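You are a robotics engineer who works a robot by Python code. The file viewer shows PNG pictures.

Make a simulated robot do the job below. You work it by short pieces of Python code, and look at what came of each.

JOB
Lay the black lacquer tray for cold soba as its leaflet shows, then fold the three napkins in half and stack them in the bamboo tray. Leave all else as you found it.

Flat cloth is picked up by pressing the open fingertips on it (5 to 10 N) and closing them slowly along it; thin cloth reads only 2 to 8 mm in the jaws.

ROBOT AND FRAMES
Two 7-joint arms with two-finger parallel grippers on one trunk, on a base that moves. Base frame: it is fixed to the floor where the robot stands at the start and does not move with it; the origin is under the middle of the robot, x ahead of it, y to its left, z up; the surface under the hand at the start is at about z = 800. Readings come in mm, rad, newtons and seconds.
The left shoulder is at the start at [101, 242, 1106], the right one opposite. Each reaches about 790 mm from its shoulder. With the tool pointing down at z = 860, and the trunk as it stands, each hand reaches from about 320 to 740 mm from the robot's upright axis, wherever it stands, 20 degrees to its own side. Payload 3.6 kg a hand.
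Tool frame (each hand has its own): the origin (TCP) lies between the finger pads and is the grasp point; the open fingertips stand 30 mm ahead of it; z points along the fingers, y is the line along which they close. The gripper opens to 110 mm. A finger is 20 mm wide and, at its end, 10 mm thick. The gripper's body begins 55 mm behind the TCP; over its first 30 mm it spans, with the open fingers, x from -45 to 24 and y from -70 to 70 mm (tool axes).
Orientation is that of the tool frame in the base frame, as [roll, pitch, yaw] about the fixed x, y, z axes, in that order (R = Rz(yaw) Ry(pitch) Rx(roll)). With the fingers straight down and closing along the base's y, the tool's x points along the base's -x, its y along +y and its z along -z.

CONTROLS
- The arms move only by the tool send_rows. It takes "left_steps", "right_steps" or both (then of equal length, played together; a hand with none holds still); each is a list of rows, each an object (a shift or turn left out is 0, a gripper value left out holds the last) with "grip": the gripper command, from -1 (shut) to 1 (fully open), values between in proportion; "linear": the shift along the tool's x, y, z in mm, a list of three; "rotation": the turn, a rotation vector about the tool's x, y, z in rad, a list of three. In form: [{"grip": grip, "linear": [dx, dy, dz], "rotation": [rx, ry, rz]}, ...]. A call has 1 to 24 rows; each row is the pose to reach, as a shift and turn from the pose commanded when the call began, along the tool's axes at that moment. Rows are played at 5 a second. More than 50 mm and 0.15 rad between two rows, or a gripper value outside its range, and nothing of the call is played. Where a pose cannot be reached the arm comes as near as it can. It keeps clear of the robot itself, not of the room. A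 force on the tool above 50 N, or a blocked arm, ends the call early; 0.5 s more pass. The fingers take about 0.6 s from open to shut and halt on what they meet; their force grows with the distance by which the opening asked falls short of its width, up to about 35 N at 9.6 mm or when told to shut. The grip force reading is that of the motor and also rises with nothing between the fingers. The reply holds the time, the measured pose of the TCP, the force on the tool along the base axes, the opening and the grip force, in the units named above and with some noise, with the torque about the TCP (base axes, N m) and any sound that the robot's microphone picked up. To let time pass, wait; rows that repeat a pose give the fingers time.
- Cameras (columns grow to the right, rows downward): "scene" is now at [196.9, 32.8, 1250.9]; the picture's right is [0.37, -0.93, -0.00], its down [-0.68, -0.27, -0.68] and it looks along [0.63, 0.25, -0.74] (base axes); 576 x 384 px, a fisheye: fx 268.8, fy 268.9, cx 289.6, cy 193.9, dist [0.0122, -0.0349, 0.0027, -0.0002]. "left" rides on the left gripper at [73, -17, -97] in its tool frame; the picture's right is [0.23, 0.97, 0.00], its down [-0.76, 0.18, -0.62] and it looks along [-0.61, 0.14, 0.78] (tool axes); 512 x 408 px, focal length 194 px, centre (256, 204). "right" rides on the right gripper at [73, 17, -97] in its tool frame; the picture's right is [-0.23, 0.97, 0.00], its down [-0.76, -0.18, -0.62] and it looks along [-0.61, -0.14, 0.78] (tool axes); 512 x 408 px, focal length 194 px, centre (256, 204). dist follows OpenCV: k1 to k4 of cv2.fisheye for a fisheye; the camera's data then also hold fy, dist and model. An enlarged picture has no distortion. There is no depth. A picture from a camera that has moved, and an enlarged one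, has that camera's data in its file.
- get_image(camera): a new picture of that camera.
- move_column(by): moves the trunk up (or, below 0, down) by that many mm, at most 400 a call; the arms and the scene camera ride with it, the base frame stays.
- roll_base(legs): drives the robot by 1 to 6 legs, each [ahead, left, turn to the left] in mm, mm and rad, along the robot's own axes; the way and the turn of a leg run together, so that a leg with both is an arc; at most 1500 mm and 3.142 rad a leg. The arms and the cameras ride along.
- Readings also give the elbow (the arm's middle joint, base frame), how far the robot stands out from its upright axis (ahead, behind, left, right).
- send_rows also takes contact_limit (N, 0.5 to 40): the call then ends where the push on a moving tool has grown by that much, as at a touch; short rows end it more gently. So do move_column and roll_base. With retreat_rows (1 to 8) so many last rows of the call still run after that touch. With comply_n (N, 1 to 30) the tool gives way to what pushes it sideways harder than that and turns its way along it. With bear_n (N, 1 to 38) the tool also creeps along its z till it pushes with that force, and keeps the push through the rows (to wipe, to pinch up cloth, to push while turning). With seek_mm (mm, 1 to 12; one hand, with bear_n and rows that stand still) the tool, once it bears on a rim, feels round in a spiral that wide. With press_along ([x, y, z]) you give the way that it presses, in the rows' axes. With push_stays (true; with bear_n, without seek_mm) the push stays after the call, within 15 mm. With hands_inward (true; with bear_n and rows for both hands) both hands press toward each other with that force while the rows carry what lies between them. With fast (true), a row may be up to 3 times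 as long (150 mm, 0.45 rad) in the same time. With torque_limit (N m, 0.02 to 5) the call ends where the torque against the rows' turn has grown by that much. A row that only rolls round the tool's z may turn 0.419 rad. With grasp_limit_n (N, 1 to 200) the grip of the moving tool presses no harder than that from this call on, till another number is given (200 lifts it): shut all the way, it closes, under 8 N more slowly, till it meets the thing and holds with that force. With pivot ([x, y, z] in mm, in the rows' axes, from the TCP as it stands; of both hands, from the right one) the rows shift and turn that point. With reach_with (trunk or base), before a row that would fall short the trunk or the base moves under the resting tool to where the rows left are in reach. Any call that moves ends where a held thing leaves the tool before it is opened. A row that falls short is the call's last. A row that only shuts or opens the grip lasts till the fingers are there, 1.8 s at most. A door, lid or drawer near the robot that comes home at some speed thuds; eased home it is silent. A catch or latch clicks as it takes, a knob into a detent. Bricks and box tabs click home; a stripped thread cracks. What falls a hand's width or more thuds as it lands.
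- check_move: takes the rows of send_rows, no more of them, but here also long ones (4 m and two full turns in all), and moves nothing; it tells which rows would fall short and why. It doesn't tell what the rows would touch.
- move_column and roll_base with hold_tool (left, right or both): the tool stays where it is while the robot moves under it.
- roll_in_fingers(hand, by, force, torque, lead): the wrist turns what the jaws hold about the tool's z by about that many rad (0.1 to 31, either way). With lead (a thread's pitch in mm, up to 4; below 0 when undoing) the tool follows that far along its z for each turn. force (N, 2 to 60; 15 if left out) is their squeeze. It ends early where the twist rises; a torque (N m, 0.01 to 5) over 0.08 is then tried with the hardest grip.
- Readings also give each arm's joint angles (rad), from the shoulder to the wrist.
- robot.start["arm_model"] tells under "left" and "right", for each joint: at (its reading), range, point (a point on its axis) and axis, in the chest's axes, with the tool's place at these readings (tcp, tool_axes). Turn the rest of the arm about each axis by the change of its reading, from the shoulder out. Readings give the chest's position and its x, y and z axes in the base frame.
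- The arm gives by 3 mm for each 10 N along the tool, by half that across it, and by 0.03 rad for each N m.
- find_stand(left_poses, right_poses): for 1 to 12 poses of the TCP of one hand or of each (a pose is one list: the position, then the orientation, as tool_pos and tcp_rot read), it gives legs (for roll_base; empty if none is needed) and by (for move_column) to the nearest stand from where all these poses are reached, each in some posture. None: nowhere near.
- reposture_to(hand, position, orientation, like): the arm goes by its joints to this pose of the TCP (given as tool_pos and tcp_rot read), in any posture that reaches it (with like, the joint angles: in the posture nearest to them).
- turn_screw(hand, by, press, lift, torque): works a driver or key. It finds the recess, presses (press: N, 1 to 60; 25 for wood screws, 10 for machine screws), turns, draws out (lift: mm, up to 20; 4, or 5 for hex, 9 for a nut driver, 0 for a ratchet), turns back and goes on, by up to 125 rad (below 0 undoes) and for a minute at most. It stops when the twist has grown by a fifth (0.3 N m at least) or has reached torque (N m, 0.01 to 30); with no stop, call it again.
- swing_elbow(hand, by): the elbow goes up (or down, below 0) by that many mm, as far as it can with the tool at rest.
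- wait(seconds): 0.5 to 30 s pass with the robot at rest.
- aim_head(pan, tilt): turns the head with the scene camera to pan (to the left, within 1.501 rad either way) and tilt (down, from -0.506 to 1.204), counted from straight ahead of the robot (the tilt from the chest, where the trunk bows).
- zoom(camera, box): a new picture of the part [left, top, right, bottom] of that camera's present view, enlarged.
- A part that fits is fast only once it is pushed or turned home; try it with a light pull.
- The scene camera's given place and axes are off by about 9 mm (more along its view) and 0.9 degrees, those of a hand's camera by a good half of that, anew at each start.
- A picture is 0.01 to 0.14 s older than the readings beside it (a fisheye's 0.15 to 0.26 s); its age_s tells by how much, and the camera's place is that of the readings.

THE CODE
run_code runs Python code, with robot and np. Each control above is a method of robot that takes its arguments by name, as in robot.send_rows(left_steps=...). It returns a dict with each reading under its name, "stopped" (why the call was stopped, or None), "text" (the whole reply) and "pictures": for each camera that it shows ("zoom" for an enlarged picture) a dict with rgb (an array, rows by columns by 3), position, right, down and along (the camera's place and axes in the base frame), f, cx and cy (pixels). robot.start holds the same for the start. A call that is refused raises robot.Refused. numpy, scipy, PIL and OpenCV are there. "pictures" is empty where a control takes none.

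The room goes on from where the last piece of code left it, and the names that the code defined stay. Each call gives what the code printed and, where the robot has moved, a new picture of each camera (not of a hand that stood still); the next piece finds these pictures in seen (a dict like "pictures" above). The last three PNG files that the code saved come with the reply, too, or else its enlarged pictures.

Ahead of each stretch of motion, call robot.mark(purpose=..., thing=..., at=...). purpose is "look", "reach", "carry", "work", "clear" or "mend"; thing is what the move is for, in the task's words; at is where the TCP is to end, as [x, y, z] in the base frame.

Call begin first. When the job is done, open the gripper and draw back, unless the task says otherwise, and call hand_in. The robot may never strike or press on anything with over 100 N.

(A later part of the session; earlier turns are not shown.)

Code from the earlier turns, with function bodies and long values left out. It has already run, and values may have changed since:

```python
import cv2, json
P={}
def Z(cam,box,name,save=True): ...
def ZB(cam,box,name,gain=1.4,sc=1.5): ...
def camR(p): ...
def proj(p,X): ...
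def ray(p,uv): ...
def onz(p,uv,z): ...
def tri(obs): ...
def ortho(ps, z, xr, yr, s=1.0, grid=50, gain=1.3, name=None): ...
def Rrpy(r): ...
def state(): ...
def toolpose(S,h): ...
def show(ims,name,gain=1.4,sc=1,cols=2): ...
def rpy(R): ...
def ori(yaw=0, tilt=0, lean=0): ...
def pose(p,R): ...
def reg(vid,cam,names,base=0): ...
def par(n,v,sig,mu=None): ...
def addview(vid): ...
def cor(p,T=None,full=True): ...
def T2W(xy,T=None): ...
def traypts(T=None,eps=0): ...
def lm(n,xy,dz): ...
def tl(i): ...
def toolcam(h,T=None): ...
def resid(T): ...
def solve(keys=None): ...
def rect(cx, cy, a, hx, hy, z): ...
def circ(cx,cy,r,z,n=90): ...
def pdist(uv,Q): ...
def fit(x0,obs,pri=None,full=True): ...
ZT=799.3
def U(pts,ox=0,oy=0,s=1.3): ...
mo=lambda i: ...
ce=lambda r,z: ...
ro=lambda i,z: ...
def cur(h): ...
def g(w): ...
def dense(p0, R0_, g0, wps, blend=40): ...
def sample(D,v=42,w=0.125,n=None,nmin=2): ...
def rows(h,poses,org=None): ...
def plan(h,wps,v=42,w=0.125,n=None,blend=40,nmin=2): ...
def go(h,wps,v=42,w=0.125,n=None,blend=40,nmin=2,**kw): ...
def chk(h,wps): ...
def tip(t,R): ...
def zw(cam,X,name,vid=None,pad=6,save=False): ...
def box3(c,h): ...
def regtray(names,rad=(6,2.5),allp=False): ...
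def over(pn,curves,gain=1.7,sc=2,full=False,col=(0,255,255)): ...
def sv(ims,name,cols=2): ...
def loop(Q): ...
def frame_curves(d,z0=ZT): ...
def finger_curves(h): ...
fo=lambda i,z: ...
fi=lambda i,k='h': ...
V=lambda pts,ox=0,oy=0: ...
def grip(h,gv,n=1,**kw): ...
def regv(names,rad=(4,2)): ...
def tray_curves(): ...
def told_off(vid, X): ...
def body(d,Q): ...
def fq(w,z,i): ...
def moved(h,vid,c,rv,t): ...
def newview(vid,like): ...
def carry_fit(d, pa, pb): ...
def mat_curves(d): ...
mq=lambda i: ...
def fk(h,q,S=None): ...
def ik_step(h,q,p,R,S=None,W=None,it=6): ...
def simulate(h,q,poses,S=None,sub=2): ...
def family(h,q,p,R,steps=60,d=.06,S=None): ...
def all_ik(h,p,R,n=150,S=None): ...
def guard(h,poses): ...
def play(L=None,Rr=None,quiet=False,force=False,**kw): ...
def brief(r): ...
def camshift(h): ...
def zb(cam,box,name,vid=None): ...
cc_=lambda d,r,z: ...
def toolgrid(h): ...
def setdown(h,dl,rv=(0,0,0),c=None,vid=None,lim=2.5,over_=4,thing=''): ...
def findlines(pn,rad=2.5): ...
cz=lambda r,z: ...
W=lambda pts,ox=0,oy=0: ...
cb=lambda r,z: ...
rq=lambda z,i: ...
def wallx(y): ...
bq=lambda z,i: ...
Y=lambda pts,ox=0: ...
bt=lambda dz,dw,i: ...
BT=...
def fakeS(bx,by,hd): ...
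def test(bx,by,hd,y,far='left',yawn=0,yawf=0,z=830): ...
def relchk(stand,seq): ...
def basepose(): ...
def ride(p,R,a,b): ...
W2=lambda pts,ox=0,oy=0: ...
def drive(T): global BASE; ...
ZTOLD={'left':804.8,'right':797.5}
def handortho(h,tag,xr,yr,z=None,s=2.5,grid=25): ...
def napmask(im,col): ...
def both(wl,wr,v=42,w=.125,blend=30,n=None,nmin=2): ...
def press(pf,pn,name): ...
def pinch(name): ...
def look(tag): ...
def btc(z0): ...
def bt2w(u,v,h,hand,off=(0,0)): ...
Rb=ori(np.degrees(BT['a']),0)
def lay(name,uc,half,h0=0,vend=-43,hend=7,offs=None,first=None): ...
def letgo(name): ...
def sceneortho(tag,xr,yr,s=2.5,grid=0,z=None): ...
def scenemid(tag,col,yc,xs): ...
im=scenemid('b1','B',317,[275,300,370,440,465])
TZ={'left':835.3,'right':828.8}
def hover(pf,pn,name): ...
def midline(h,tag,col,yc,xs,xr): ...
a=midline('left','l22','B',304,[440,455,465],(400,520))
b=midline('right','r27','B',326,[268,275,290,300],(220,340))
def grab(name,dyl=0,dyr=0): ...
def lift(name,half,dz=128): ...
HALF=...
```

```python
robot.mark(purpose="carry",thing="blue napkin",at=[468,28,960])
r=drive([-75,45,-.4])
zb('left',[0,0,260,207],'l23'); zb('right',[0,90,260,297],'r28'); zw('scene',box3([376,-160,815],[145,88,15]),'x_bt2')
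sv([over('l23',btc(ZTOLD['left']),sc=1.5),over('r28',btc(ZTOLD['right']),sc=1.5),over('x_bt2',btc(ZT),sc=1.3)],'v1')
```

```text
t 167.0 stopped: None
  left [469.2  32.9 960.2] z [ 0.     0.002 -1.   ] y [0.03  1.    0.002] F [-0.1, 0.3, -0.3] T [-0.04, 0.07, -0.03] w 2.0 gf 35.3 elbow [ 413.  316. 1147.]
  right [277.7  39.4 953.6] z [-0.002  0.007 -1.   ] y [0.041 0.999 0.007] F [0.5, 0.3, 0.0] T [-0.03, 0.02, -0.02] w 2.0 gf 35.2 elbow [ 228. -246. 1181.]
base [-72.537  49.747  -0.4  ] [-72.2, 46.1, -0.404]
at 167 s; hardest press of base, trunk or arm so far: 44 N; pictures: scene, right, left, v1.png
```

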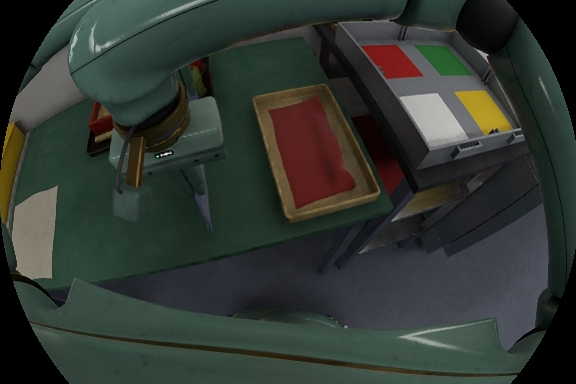

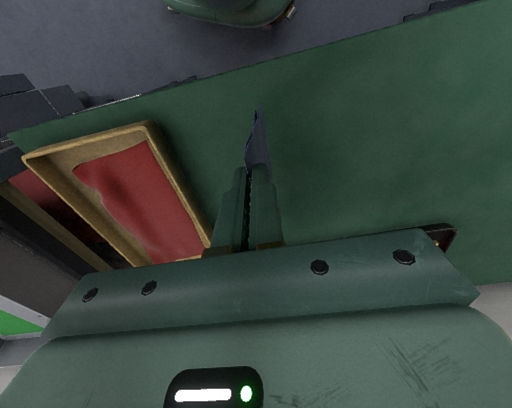

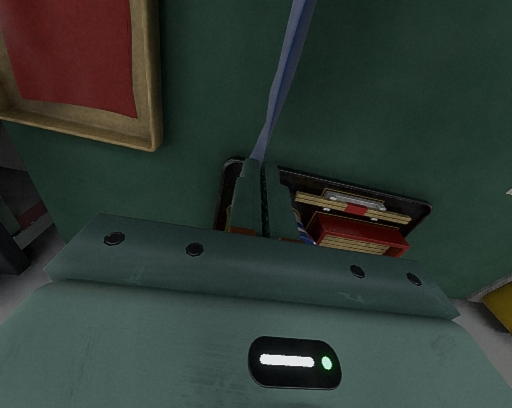

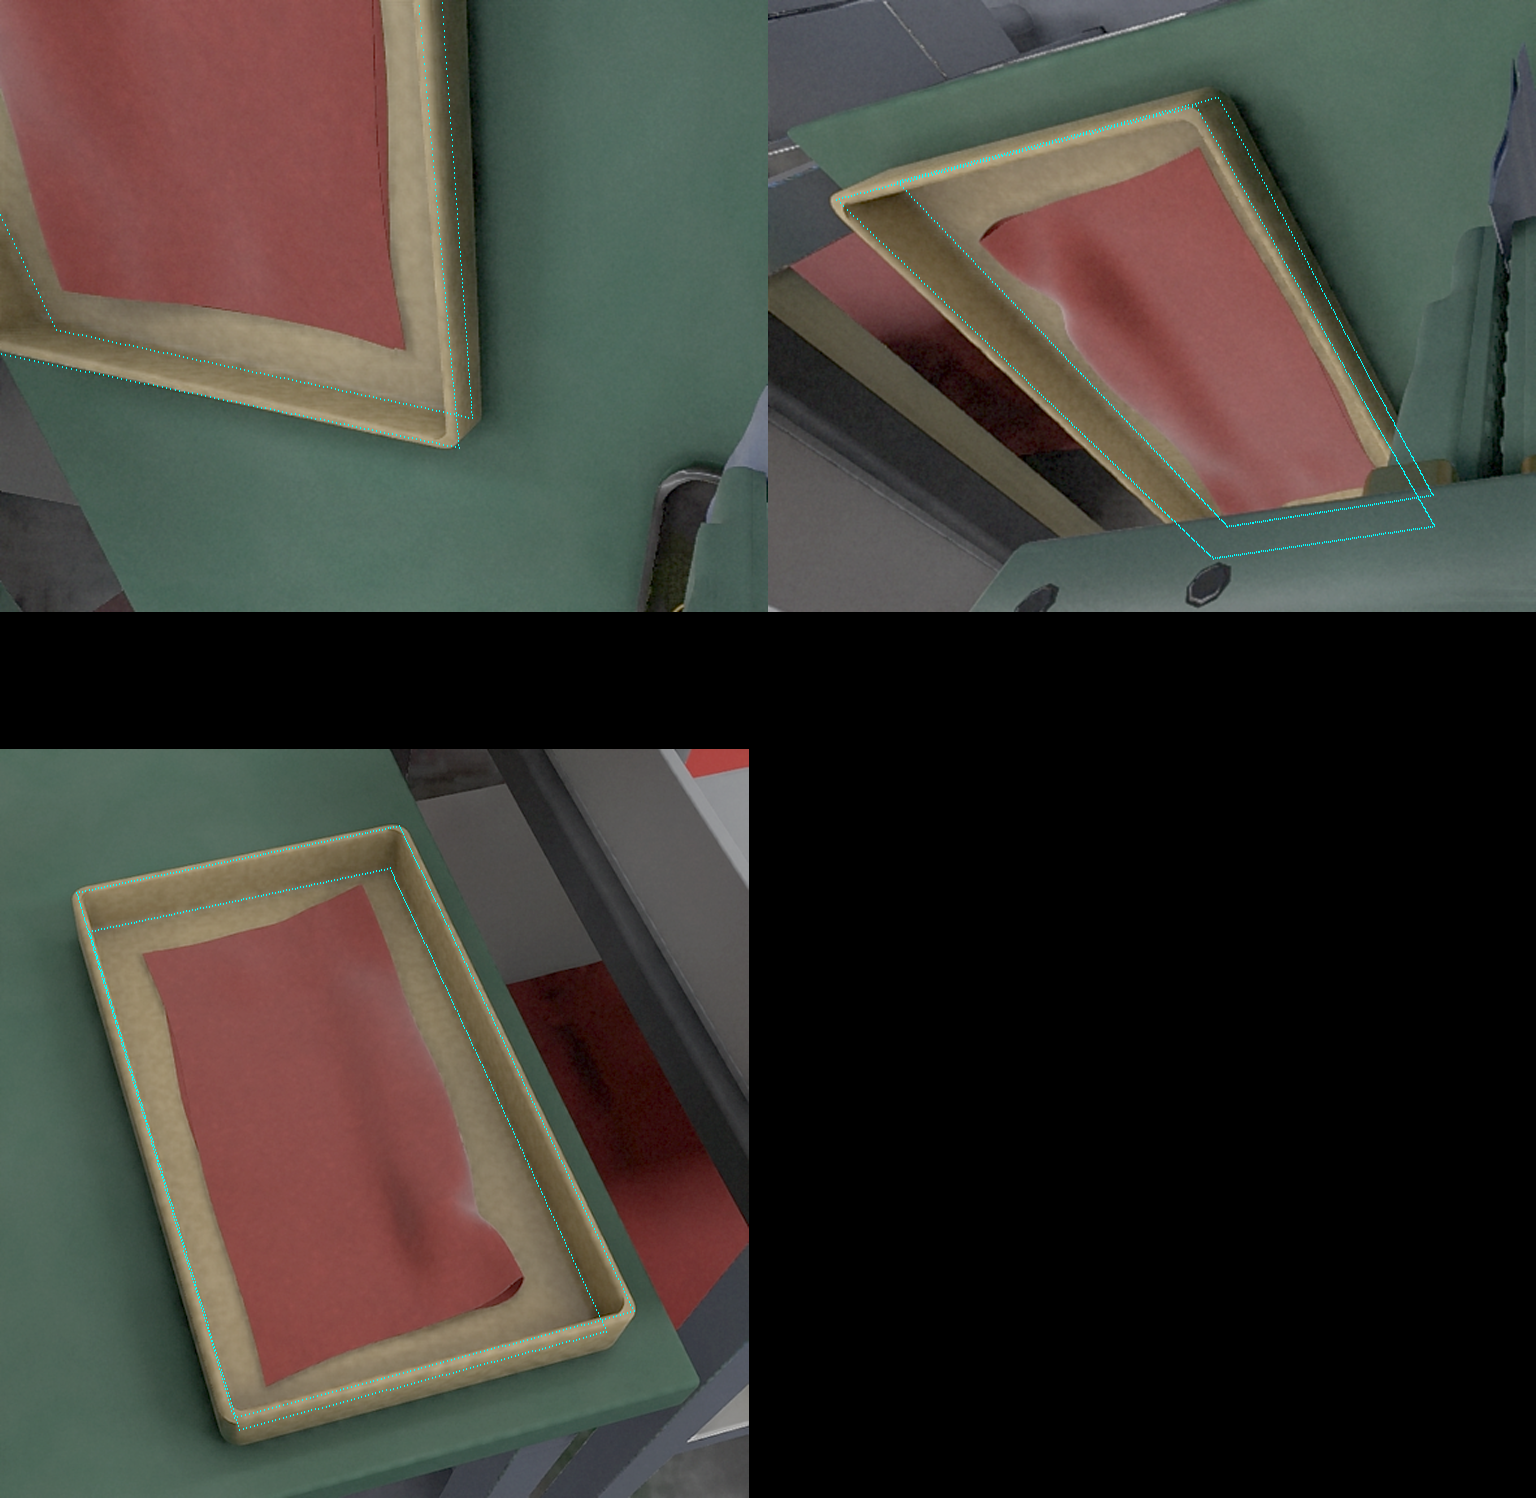

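```python
for a,b in (((1058-768,303),(473,1207-749)),((980-768,240),(523,1279-749)),((1199-768,148),(266,1386-749))):
    print(tri([(cor(P['r28'],full=False),np.array(a)/1.5),(cor(P['x_bt2'],full=False),np.array(b)/1.3)]))
r=lay("blue napkin",5,HALF,h0=3,hend=9)
look('n7'); zw('scene',box3([376,-160,815],[145,88,15]),'n7s'); sv([over('n7s',[],sc=1.6)],'v2')
```

```text
(array([ 304.284, -201.438,  814.507]), [0.8, 0.8])
(array([ 265.187, -206.779,  816.637]), [1.0, 1.0])
(array([255.743, -92.322, 808.595]), [1.2, 1.2])
every row is in reach
  guard left: elbow z 1075 ik err 0.0 joint margin 0.32 wrist-shelf 234 body-wall 265
  guard right: elbow z 1087 ik err 0.0 joint margin 0.23 wrist-shelf 421 body-wall 456
t 173.9 stopped: None
  left [ 474.6 -207.9  852.1] z [-0.002  0.004 -1.   ] y [0.039 0.999 0.004] F [0.3, 0.2, 0.1] T [0.0, 0.04, -0.02] w 2.0 gf 34.8 elbow [ 375.   62. 1077.]
  right [ 284.1 -201.3  845.7] z [-0.002 -0.004 -1.   ] y [ 0.032  0.999 -0.004] F [0.2, 0.0, 0.3] T [0.02, 0.03, 0.0] w 2.0 gf 35.7 elbow [ 136. -444. 1088.]
at 174 s; hardest press of base, trunk or arm so far: 44 N; pictures: scene, right, left, v1.png, v2.png
```

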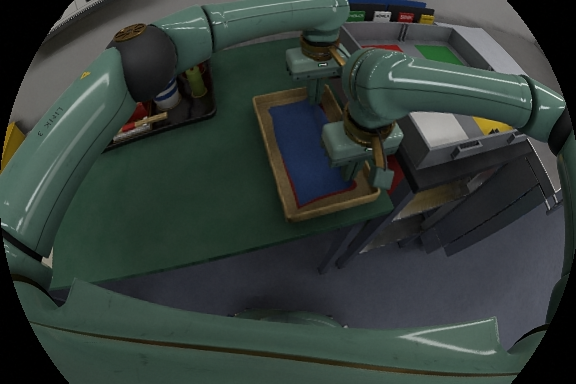

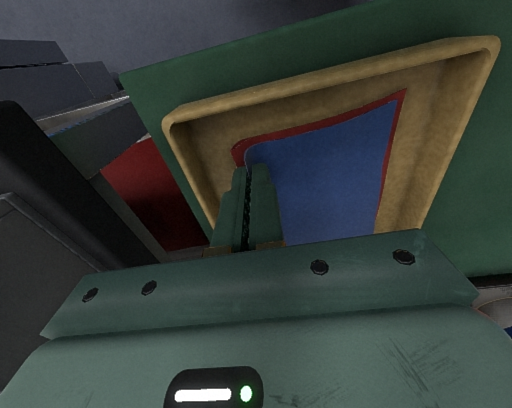

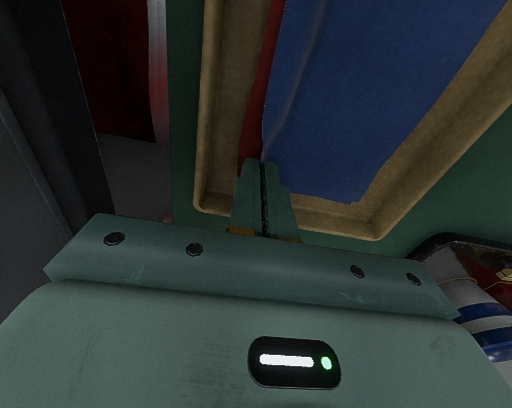

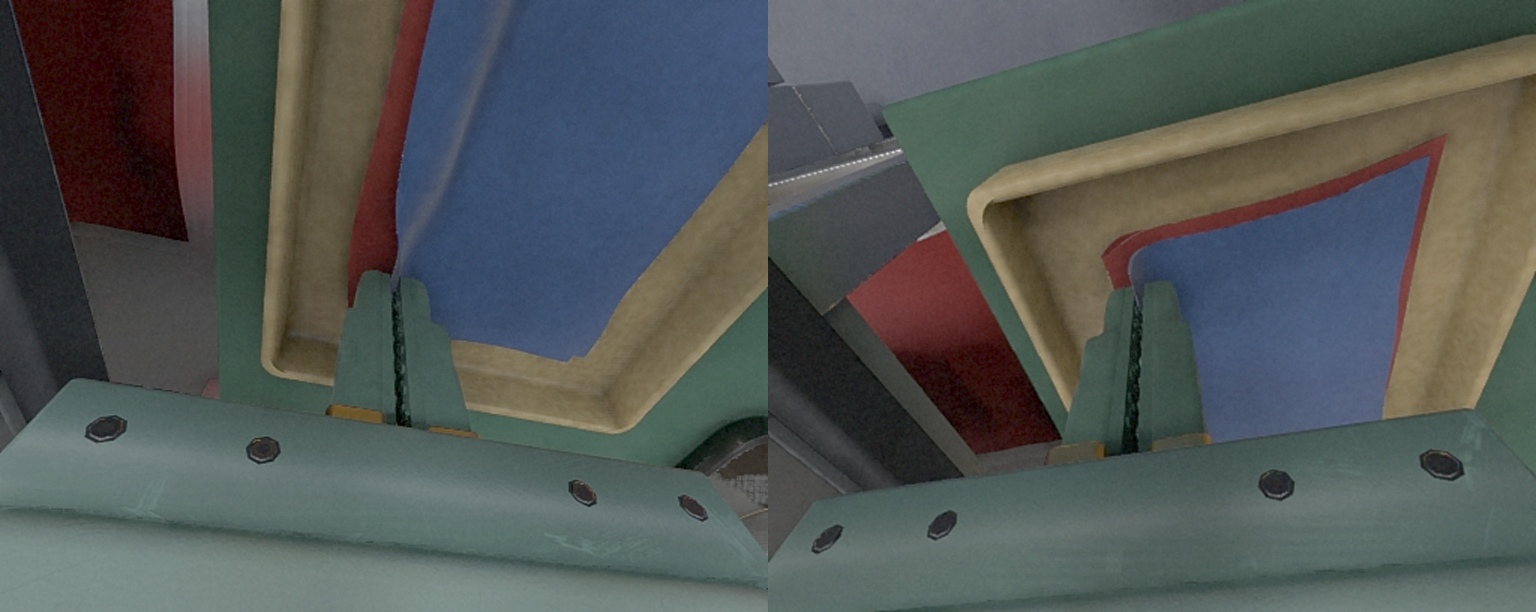

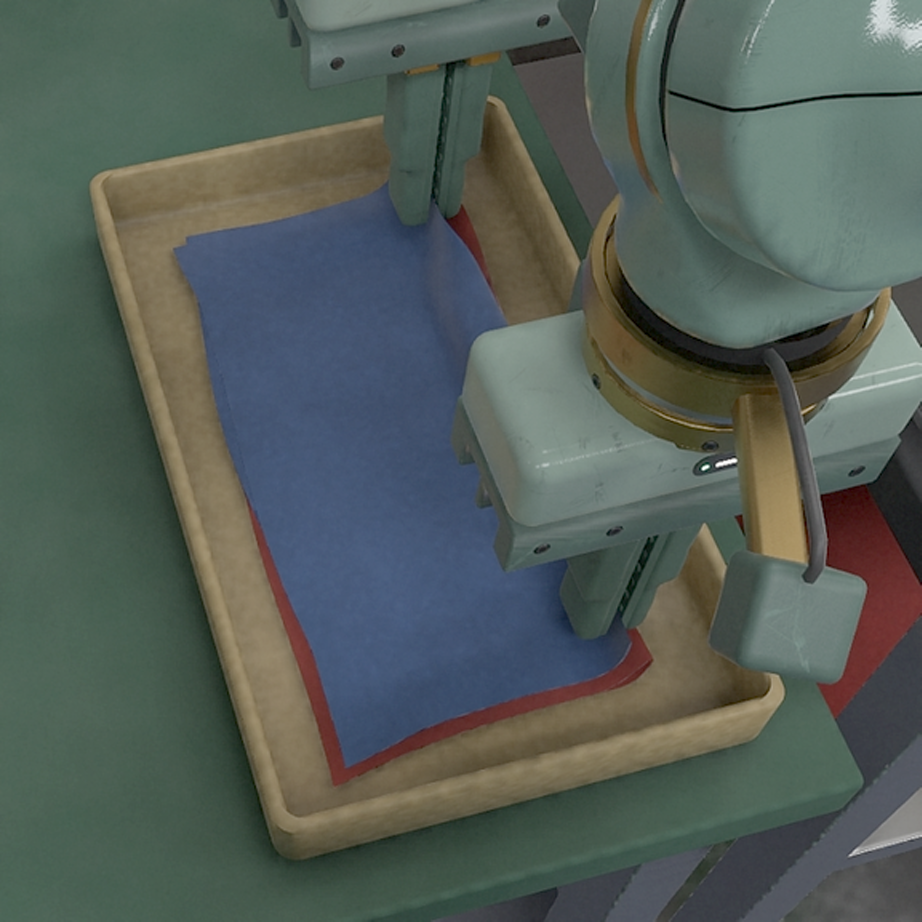

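```python
def letgo(name,zl=942,zr=936,dy=45,dx=-4):
    pl_,Rl_=cur('left'); pr_,Rr2=cur('right')
    robot.mark(purpose="clear",thing=name,at=[round(pl_[0]+dx),round(pl_[1]+dy),zl])
    f0=lambda p,R:[(p+[0,-2,0],R,g(12)),(p+[0,-5,0],R,g(22)),(p+[0,-6,1],R,g(22))]
    r=play(f0(pl_,Rl_),f0(pr_,Rr2),quiet=True)
    pl_,Rl_=cur('left'); pr_,Rr2=cur('right')
    f=lambda p,R,z:[(p+[0,-5,9],R,g(22)),(p+[0,-5,45],R,g(24)),(np.array([p[0]+dx,p[1]+dy,z]),R,g(38))]
    qL,qR=both(f(pl_,Rl_,zl),f(pr_,Rr2,zr),v=20,blend=12); return play(qL,qR)
r=letgo("blue napkin",dy=50)
look('n8'); zw('scene',box3([376,-160,815],[145,88,15]),'n8s'); sv([over('n8s',[],sc=1.6)],'v2')
```

```text
guard left: elbow z 1076 ik err 0.0 joint margin 0.28 wrist-shelf 364 body-wall 265
  guard right: elbow z 1087 ik err 0.0 joint margin 0.48 wrist-shelf 497 body-wall 455
  guard left: elbow z 1079 ik err 0.0 joint margin 0.27 wrist-shelf 329 body-wall 265
  guard right: elbow z 1091 ik err 0.0 joint margin 0.45 wrist-shelf 476 body-wall 455
t 177.1 stopped: None
  left [ 469.7 -163.6  942.4] z [ 0.     0.002 -1.   ] y [0.03  1.    0.002] F [0.3, -0.1, 0.0] T [0.01, 0.04, 0.0] w 37.8 gf 0.0 elbow [ 405.  119. 1131.]
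  right [ 280.3 -156.9  935.2] z [ 0.004 -0.004 -1.   ] y [ 0.034  0.999 -0.004] F [0.6, -0.1, -0.1] T [0.0, 0.08, 0.0] w 37.4 gf 0.0 elbow [ 157. -417. 1160.]
at 177 s; hardest press of base, trunk or arm so far: 44 N; pictures: scene, right, left, v1.png, v2.png
```

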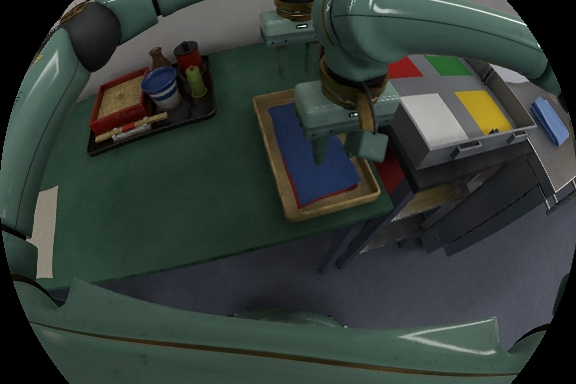

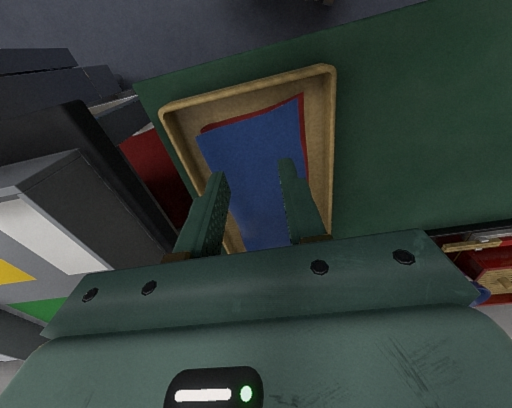

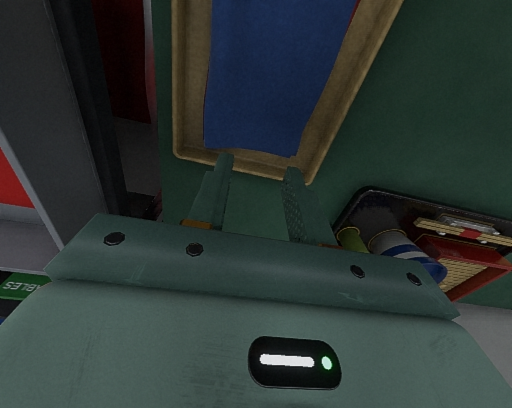

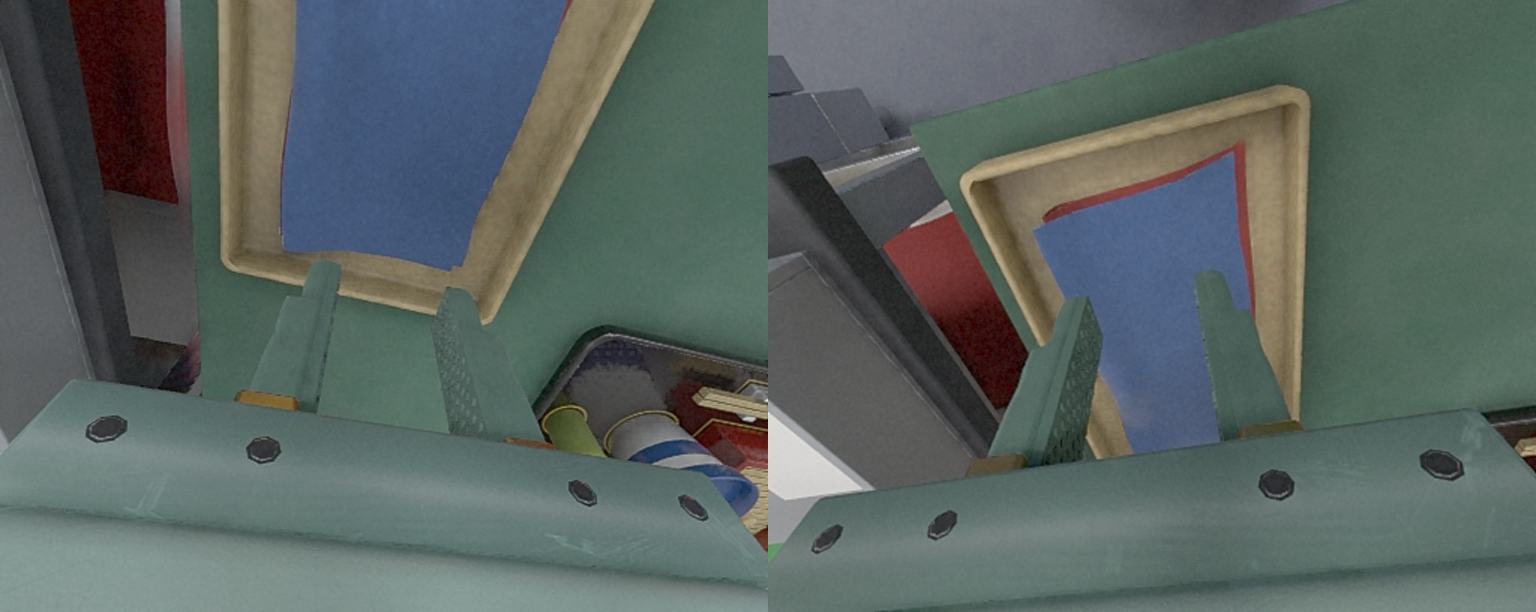

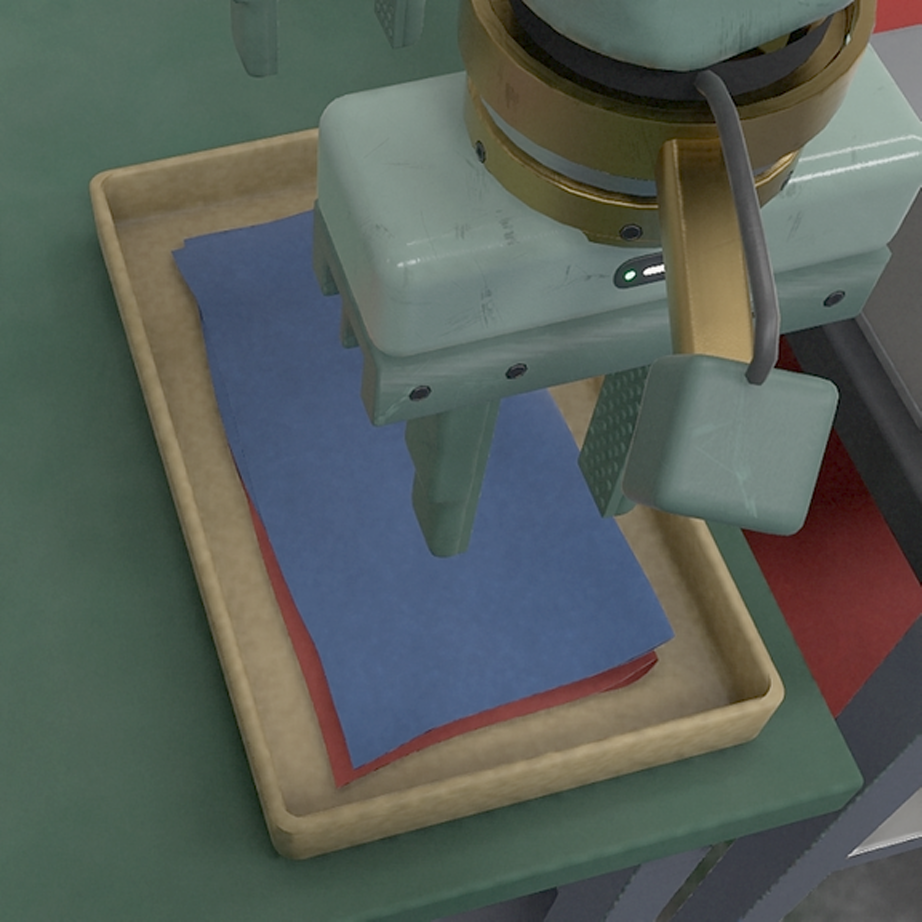

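```python
robot.mark(purpose="reach",thing="white napkin",at=[474,348,942])
r=drive([-68,560,-.4])
im=scenemid('w1','W',572,[285,300,370,440,475]); sv([im],'v1')
```

```text
t 180.8 stopped: None
  left [475.3 350.9 941.7] z [ 0.     0.002 -1.   ] y [0.03  1.    0.002] F [0.3, 0.2, 0.1] T [-0.03, 0.03, 0.0] w 37.8 gf 0.1 elbow [ 410.  633. 1130.]
  right [285.9 357.3 935.8] z [ 0.002 -0.004 -1.   ] y [ 0.034  0.999 -0.004] F [0.3, 0.0, 0.2] T [-0.01, 0.04, 0.01] w 37.4 gf 0.0 elbow [ 162.   98. 1160.]
base [-68.155 563.106  -0.4  ] [-65.1, 564.5, -0.402]
[[285.  693.  460.6 576.8 232.4]
 [300.  692.6 459.8 576.2 232.8]
 [370.  691.  451.  571.  240. ]
 [440.  684.2 451.4 567.8 232.8]
 [475.  685.  453.  569.  232. ]]
482 492.4 258.8
562 503.2 264.0
582 503.2 264.4
662 499.2 266.4
at 181 s; hardest press of base, trunk or arm so far: 44 N; pictures: scene, right, left, v1.png
```

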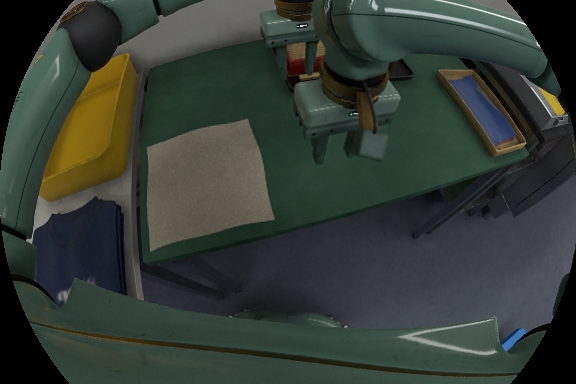

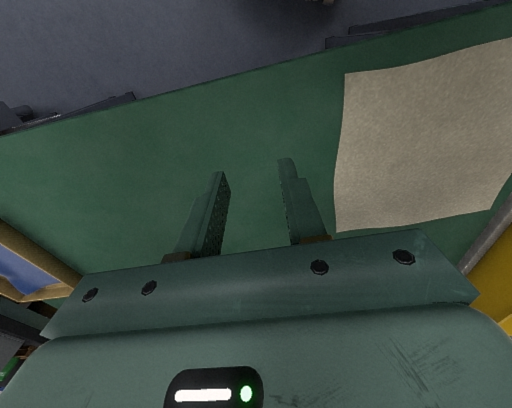

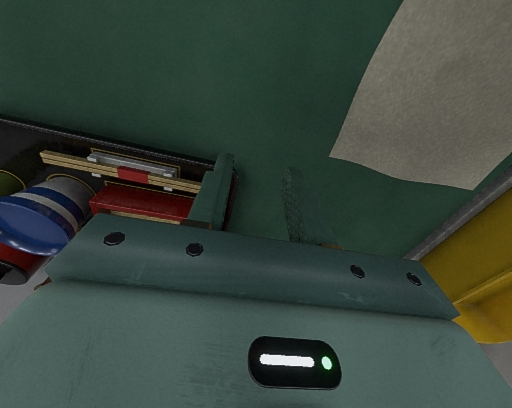

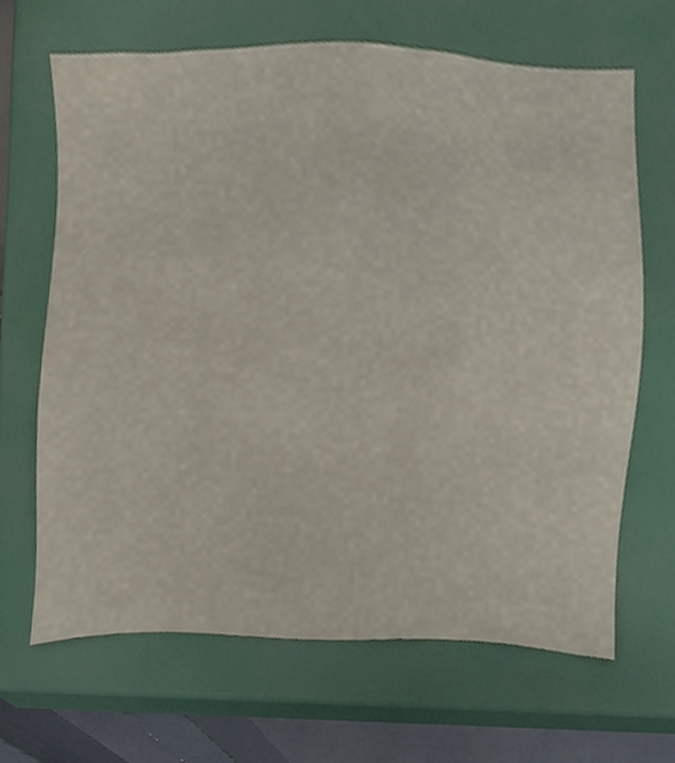

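```python
r=hover((480,568),(287.5,576.3),"white napkin")
a=midline('left','l24','W',568,[455,465,478],(410,530)); b=midline('right','r29','W',576,[275,287,300],(230,350)); sv([a,b],'v1',cols=1)
```

```text
every row is in reach
  guard left: elbow z 1077 ik err 0.0 joint margin 0.57 wrist-shelf 232 body-wall 287
  guard right: elbow z 1099 ik err 0.0 joint margin 0.10 wrist-shelf 422 body-wall 478
t 183.0 stopped: None
  left [479.6 568.4 847.6] z [-0.    -0.002 -1.   ] y [ 0.039  0.999 -0.002] F [0.3, 0.1, 0.2] T [-0.02, 0.04, -0.02] w 37.8 gf 0.0 elbow [ 414.  848. 1080.]
  right [286.8 576.4 841. ] z [ 0.005  0.    -1.   ] y [0.042 0.999 0.001] F [0.3, -0.1, 0.3] T [0.01, 0.04, 0.01] w 37.4 gf 0.1 elbow [ 244.  299. 1104.]
left x,left,right,mid,width
 [[455.  679.6 450.8 565.2 228.8]
 [465.  679.6 451.2 565.4 228.4]
 [478.  680.4 451.2 565.8 229.2]]
right x,left,right,mid,width
 [[275.  690.8 457.2 574.  233.6]
 [287.  690.  457.6 573.8 232.4]
 [300.  689.6 457.2 573.4 232.4]]
at 183 s; hardest press of base, trunk or arm so far: 44 N; pictures: scene, right, left, v1.png
```

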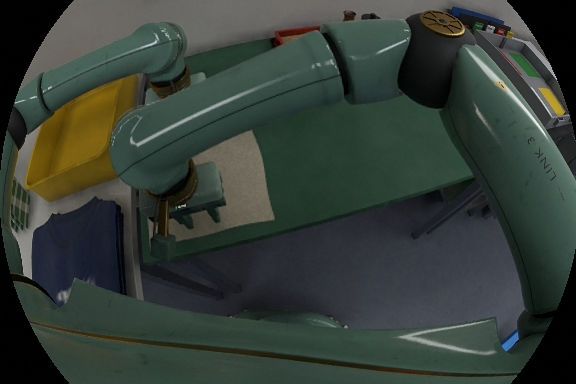

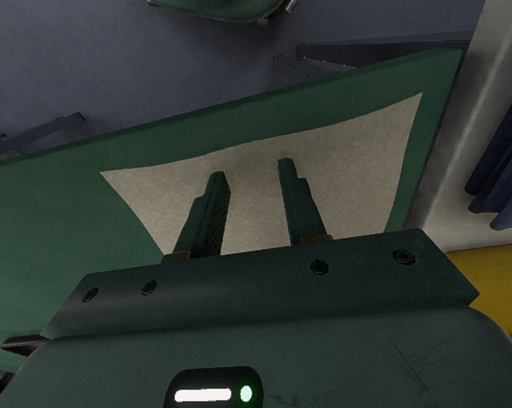

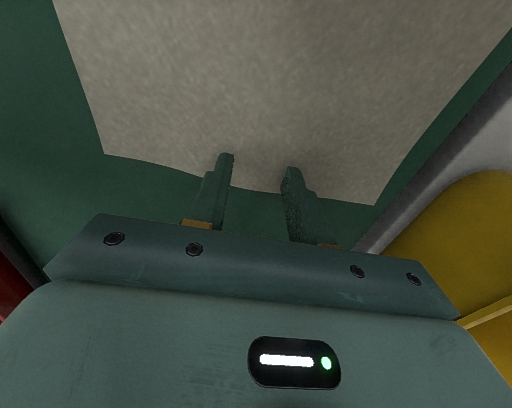

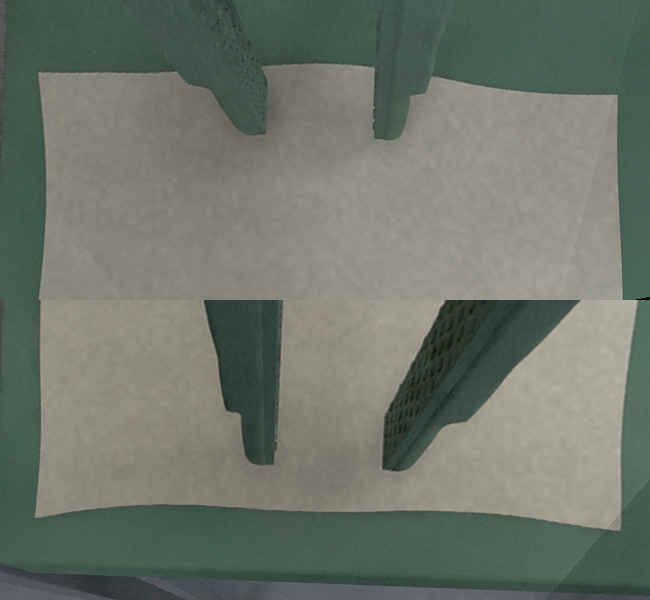

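```python
if grab("white napkin",-2.3,-2.5):
    sp=np.linalg.norm((cur('left')[0]-cur('right')[0])[:2]); print('spacing',sp); HALF=sp/2-.8
    r=lift("white napkin",HALF); look('n9')
```

```text
t 184.9 stopped: None
  left [480.2 565.6 835.4] z [ 0.005 -0.002 -1.   ] y [ 0.039  0.999 -0.002] F [1.0, 0.8, 7.0] T [-0.03, -0.02, 0.02] w 37.8 gf 0.1 elbow [ 415.  844. 1073.]
  right [287.2 574.1 829. ] z [ 0.002 -0.006 -1.   ] y [ 0.041  0.999 -0.006] F [1.8, -0.4, 6.6] T [-0.14, 0.09, 0.05] w 37.4 gf 0.5 elbow [ 244.  299. 1096.]
t 189.5 stopped: None
  left [479.8 565.7 835.4] z [-0.    -0.002 -1.   ] y [ 0.046  0.999 -0.002] F [-1.6, 1.6, 8.1] T [0.03, 0.03, 0.01] w 2.0 gf 34.8 elbow [ 415.  844. 1073.]
  right [286.8 573.9 829.1] z [ 0.005  0.004 -1.   ] y [0.039 0.999 0.005] F [1.8, 1.0, 6.2] T [0.03, 0.06, 0.03] w 2.0 gf 31.9 elbow [ 244.  297. 1096.]
spacing 193.174118349224
  guard left: elbow z 1077 ik err 0.0 joint margin 0.53 wrist-shelf 235 body-wall 291
  guard right: elbow z 1101 ik err 0.0 joint margin 0.11 wrist-shelf 426 body-wall 483
t 191.9 stopped: None
  left [478.9 541.3 960.3] z [ 0.  0. -1.] y [0.037 0.999 0.   ] F [0.5, 0.2, 0.1] T [-0.02, 0.08, -0.02] w 2.0 gf 34.5 elbow [ 420.  824. 1146.]
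  right [288.4 548.3 954.8] z [-0.005 -0.003 -1.   ] y [ 0.041  0.999 -0.004] F [0.5, -0.2, -0.2] T [0.03, 0.06, 0.01] w 2.0 gf 32.1 elbow [ 232.  268. 1185.]
at 192 s; hardest press of base, trunk or arm so far: 44 N; pictures: scene, right, left, v1.png
```

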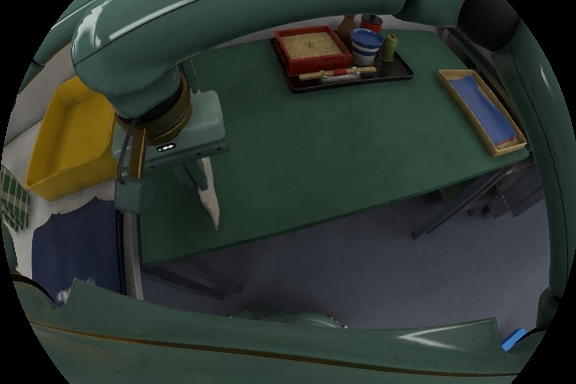

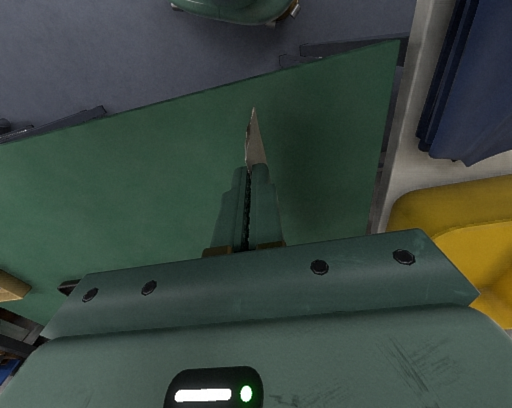

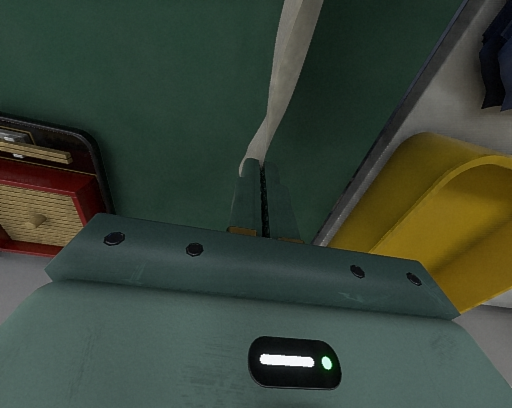

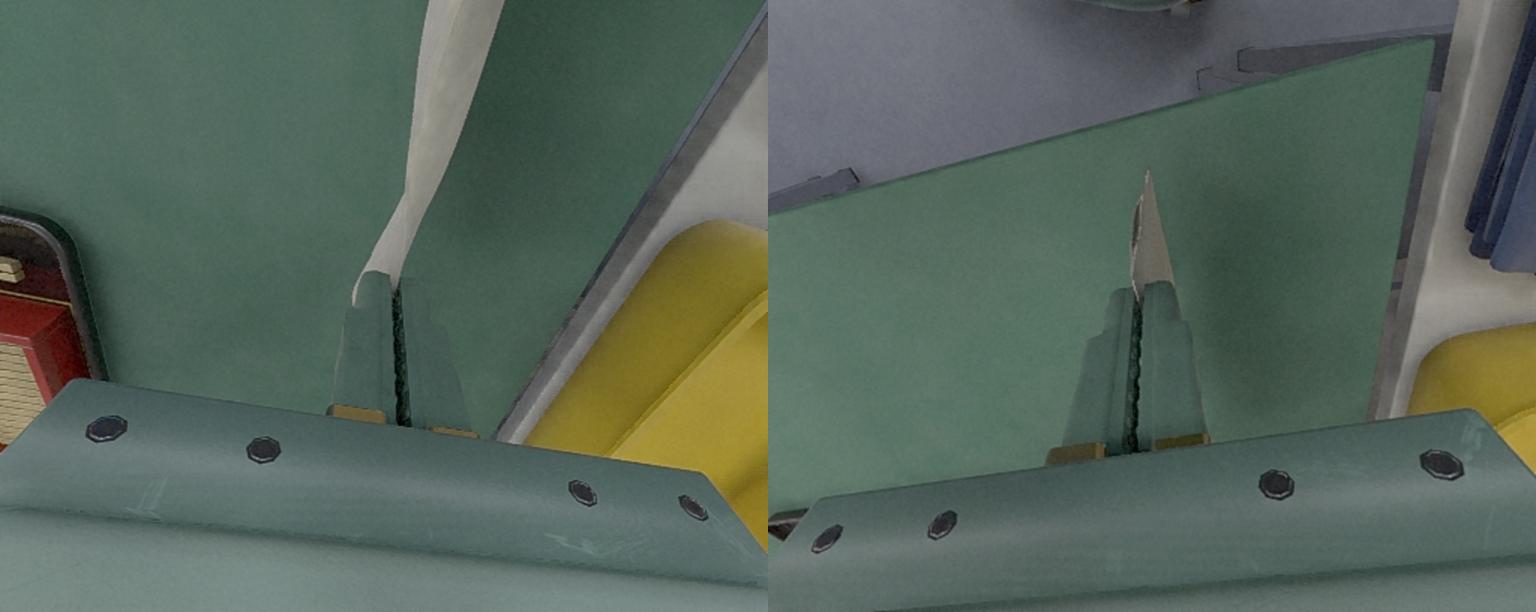

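```python
robot.mark(purpose="carry",thing="white napkin",at=[472,24,960])
r=drive([-75,46,-.4])
zb('left',[0,0,260,207],'l25'); zb('right',[0,90,260,297],'r30'); zw('scene',box3([376,-160,815],[145,88,15]),'x_bt3')
sv([over('l25',btc(ZTOLD['left']),sc=1.5),over('r30',btc(ZTOLD['right']),sc=1.5),over('x_bt3',btc(ZT),sc=1.3)],'v1')
```

```text
t 195.5 stopped: None
  left [472.5  24.2 960.4] z [ 0.     0.002 -1.   ] y [0.04  0.999 0.002] F [0.2, 0.2, 0.2] T [-0.04, 0.05, -0.01] w 2.0 gf 34.8 elbow [ 414.  308. 1146.]
  right [281.8  31.7 954.2] z [-0.005 -0.003 -1.   ] y [ 0.044  0.999 -0.004] F [0.3, -0.1, 0.0] T [0.02, 0.03, 0.01] w 2.0 gf 33.1 elbow [ 224. -248. 1185.]
base [-74.45   47.452  -0.403] [-73.4, 48.6, -0.399]
at 196 s; hardest press of base, trunk or arm so far: 44 N; pictures: scene, right, left, v1.png
```

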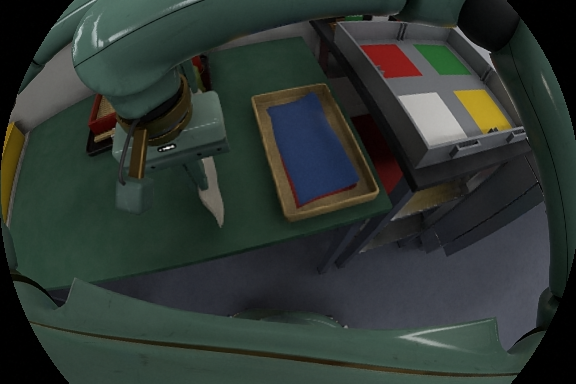

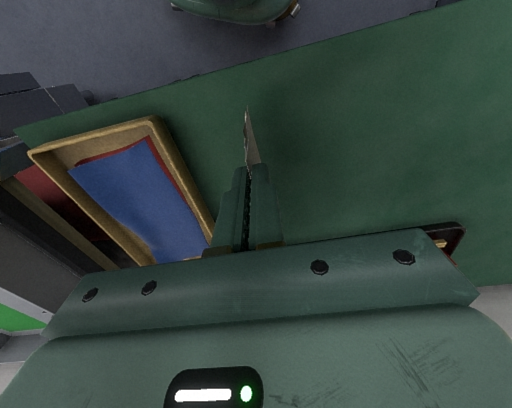

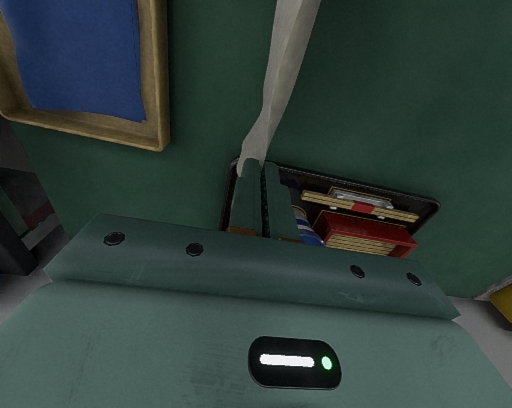

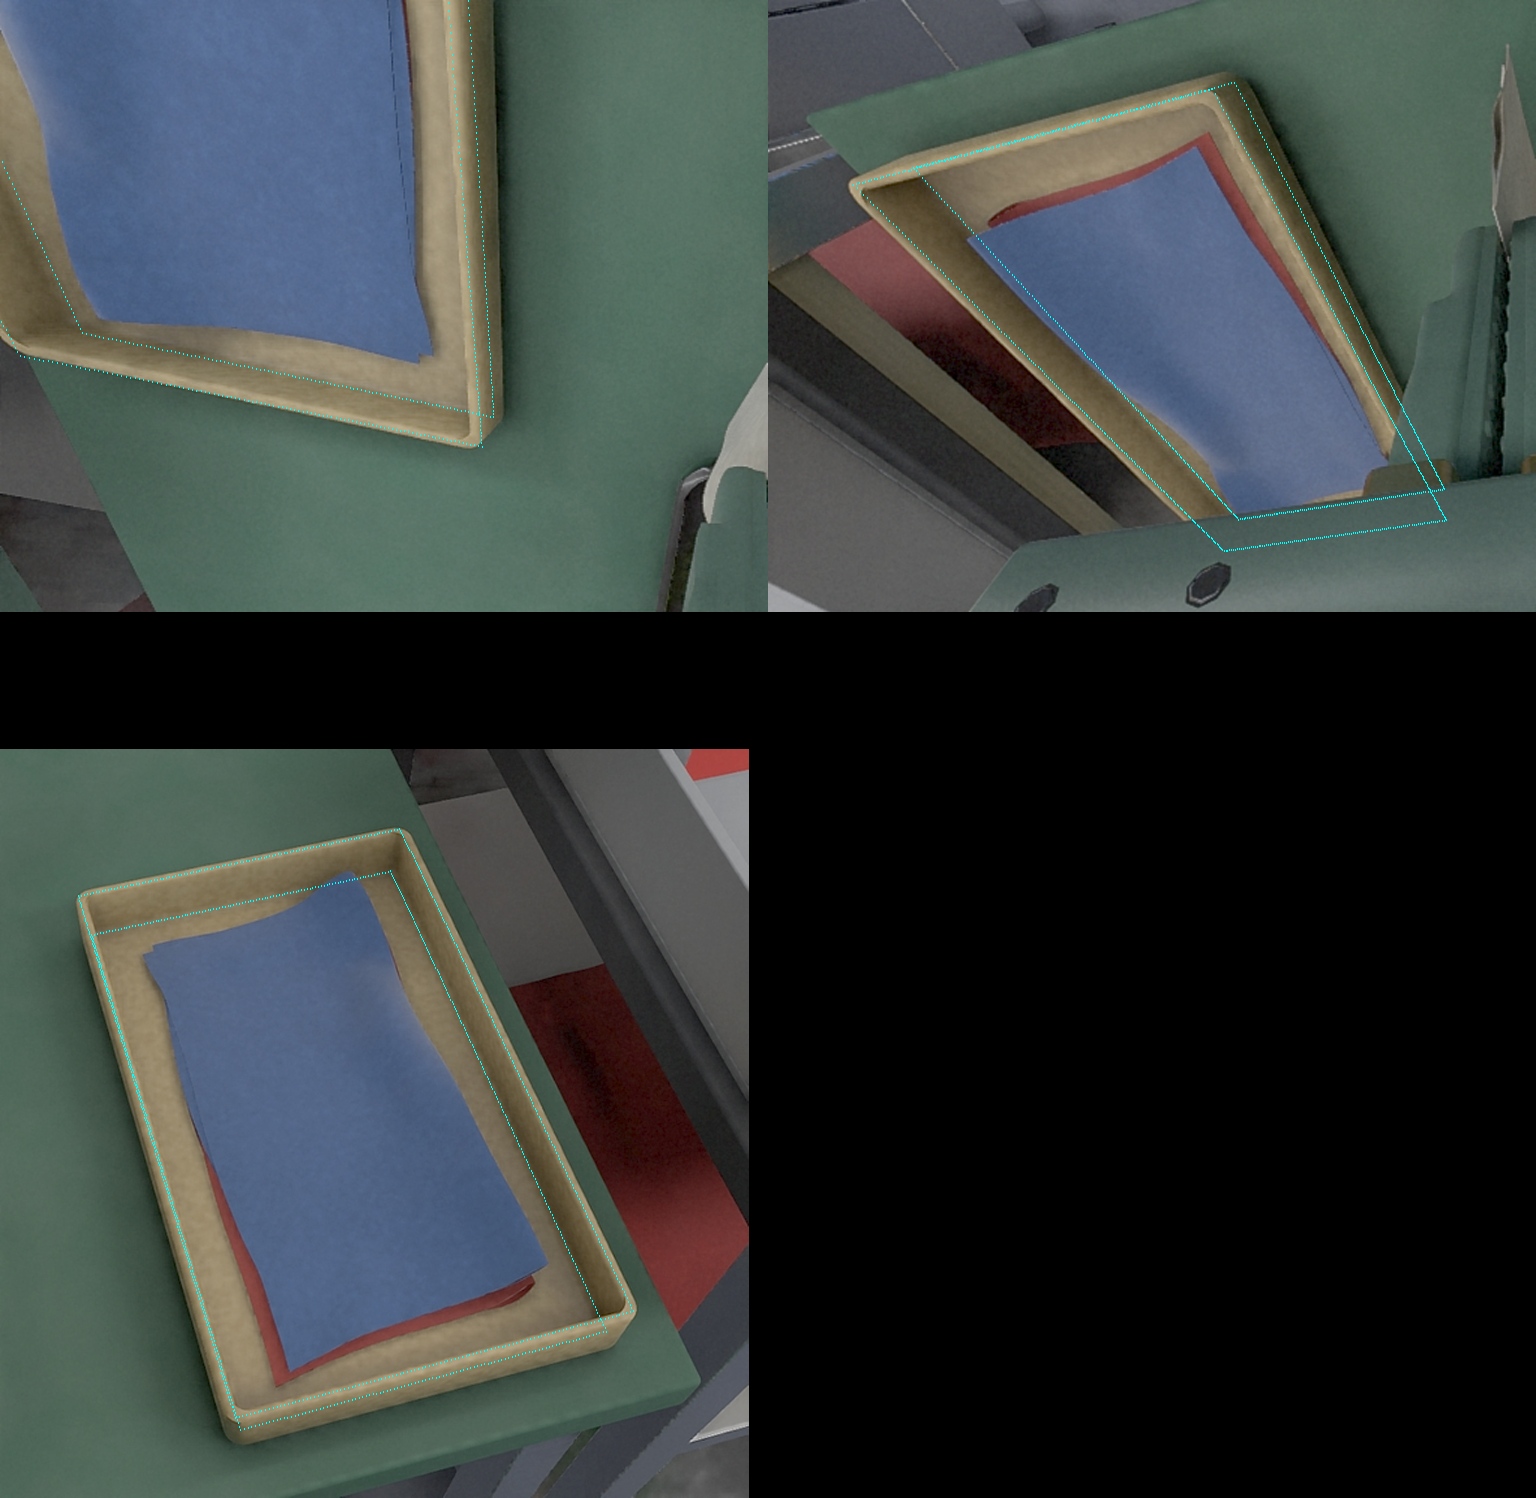

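```python
r=lay("white napkin",4,HALF,h0=6,hend=10,vend=-42.5)
look('n10'); zw('scene',box3([376,-160,815],[145,88,15]),'n10s'); sv([over('n10s',[],sc=1.6)],'v2')
```

```text
every row is in reach
  guard left: elbow z 1078 ik err 0.0 joint margin 0.34 wrist-shelf 233 body-wall 266
  guard right: elbow z 1094 ik err 0.0 joint margin 0.23 wrist-shelf 418 body-wall 458
t 201.2 stopped: None
  left [ 473.8 -206.1  856.6] z [-0.002 -0.001 -1.   ] y [ 0.039  0.999 -0.001] F [0.4, 0.5, 0.1] T [-0.04, 0.07, 0.0] w 2.0 gf 35.0 elbow [ 378.   66. 1079.]
  right [ 282.6 -199.5  849.7] z [ 0.  0. -1.] y [0.034 0.999 0.   ] F [0.3, -0.3, 0.0] T [0.06, 0.03, 0.02] w 2.0 gf 32.5 elbow [ 137. -443. 1098.]
at 201 s; hardest press of base, trunk or arm so far: 44 N; pictures: scene, right, left, v1.png, v2.png
```

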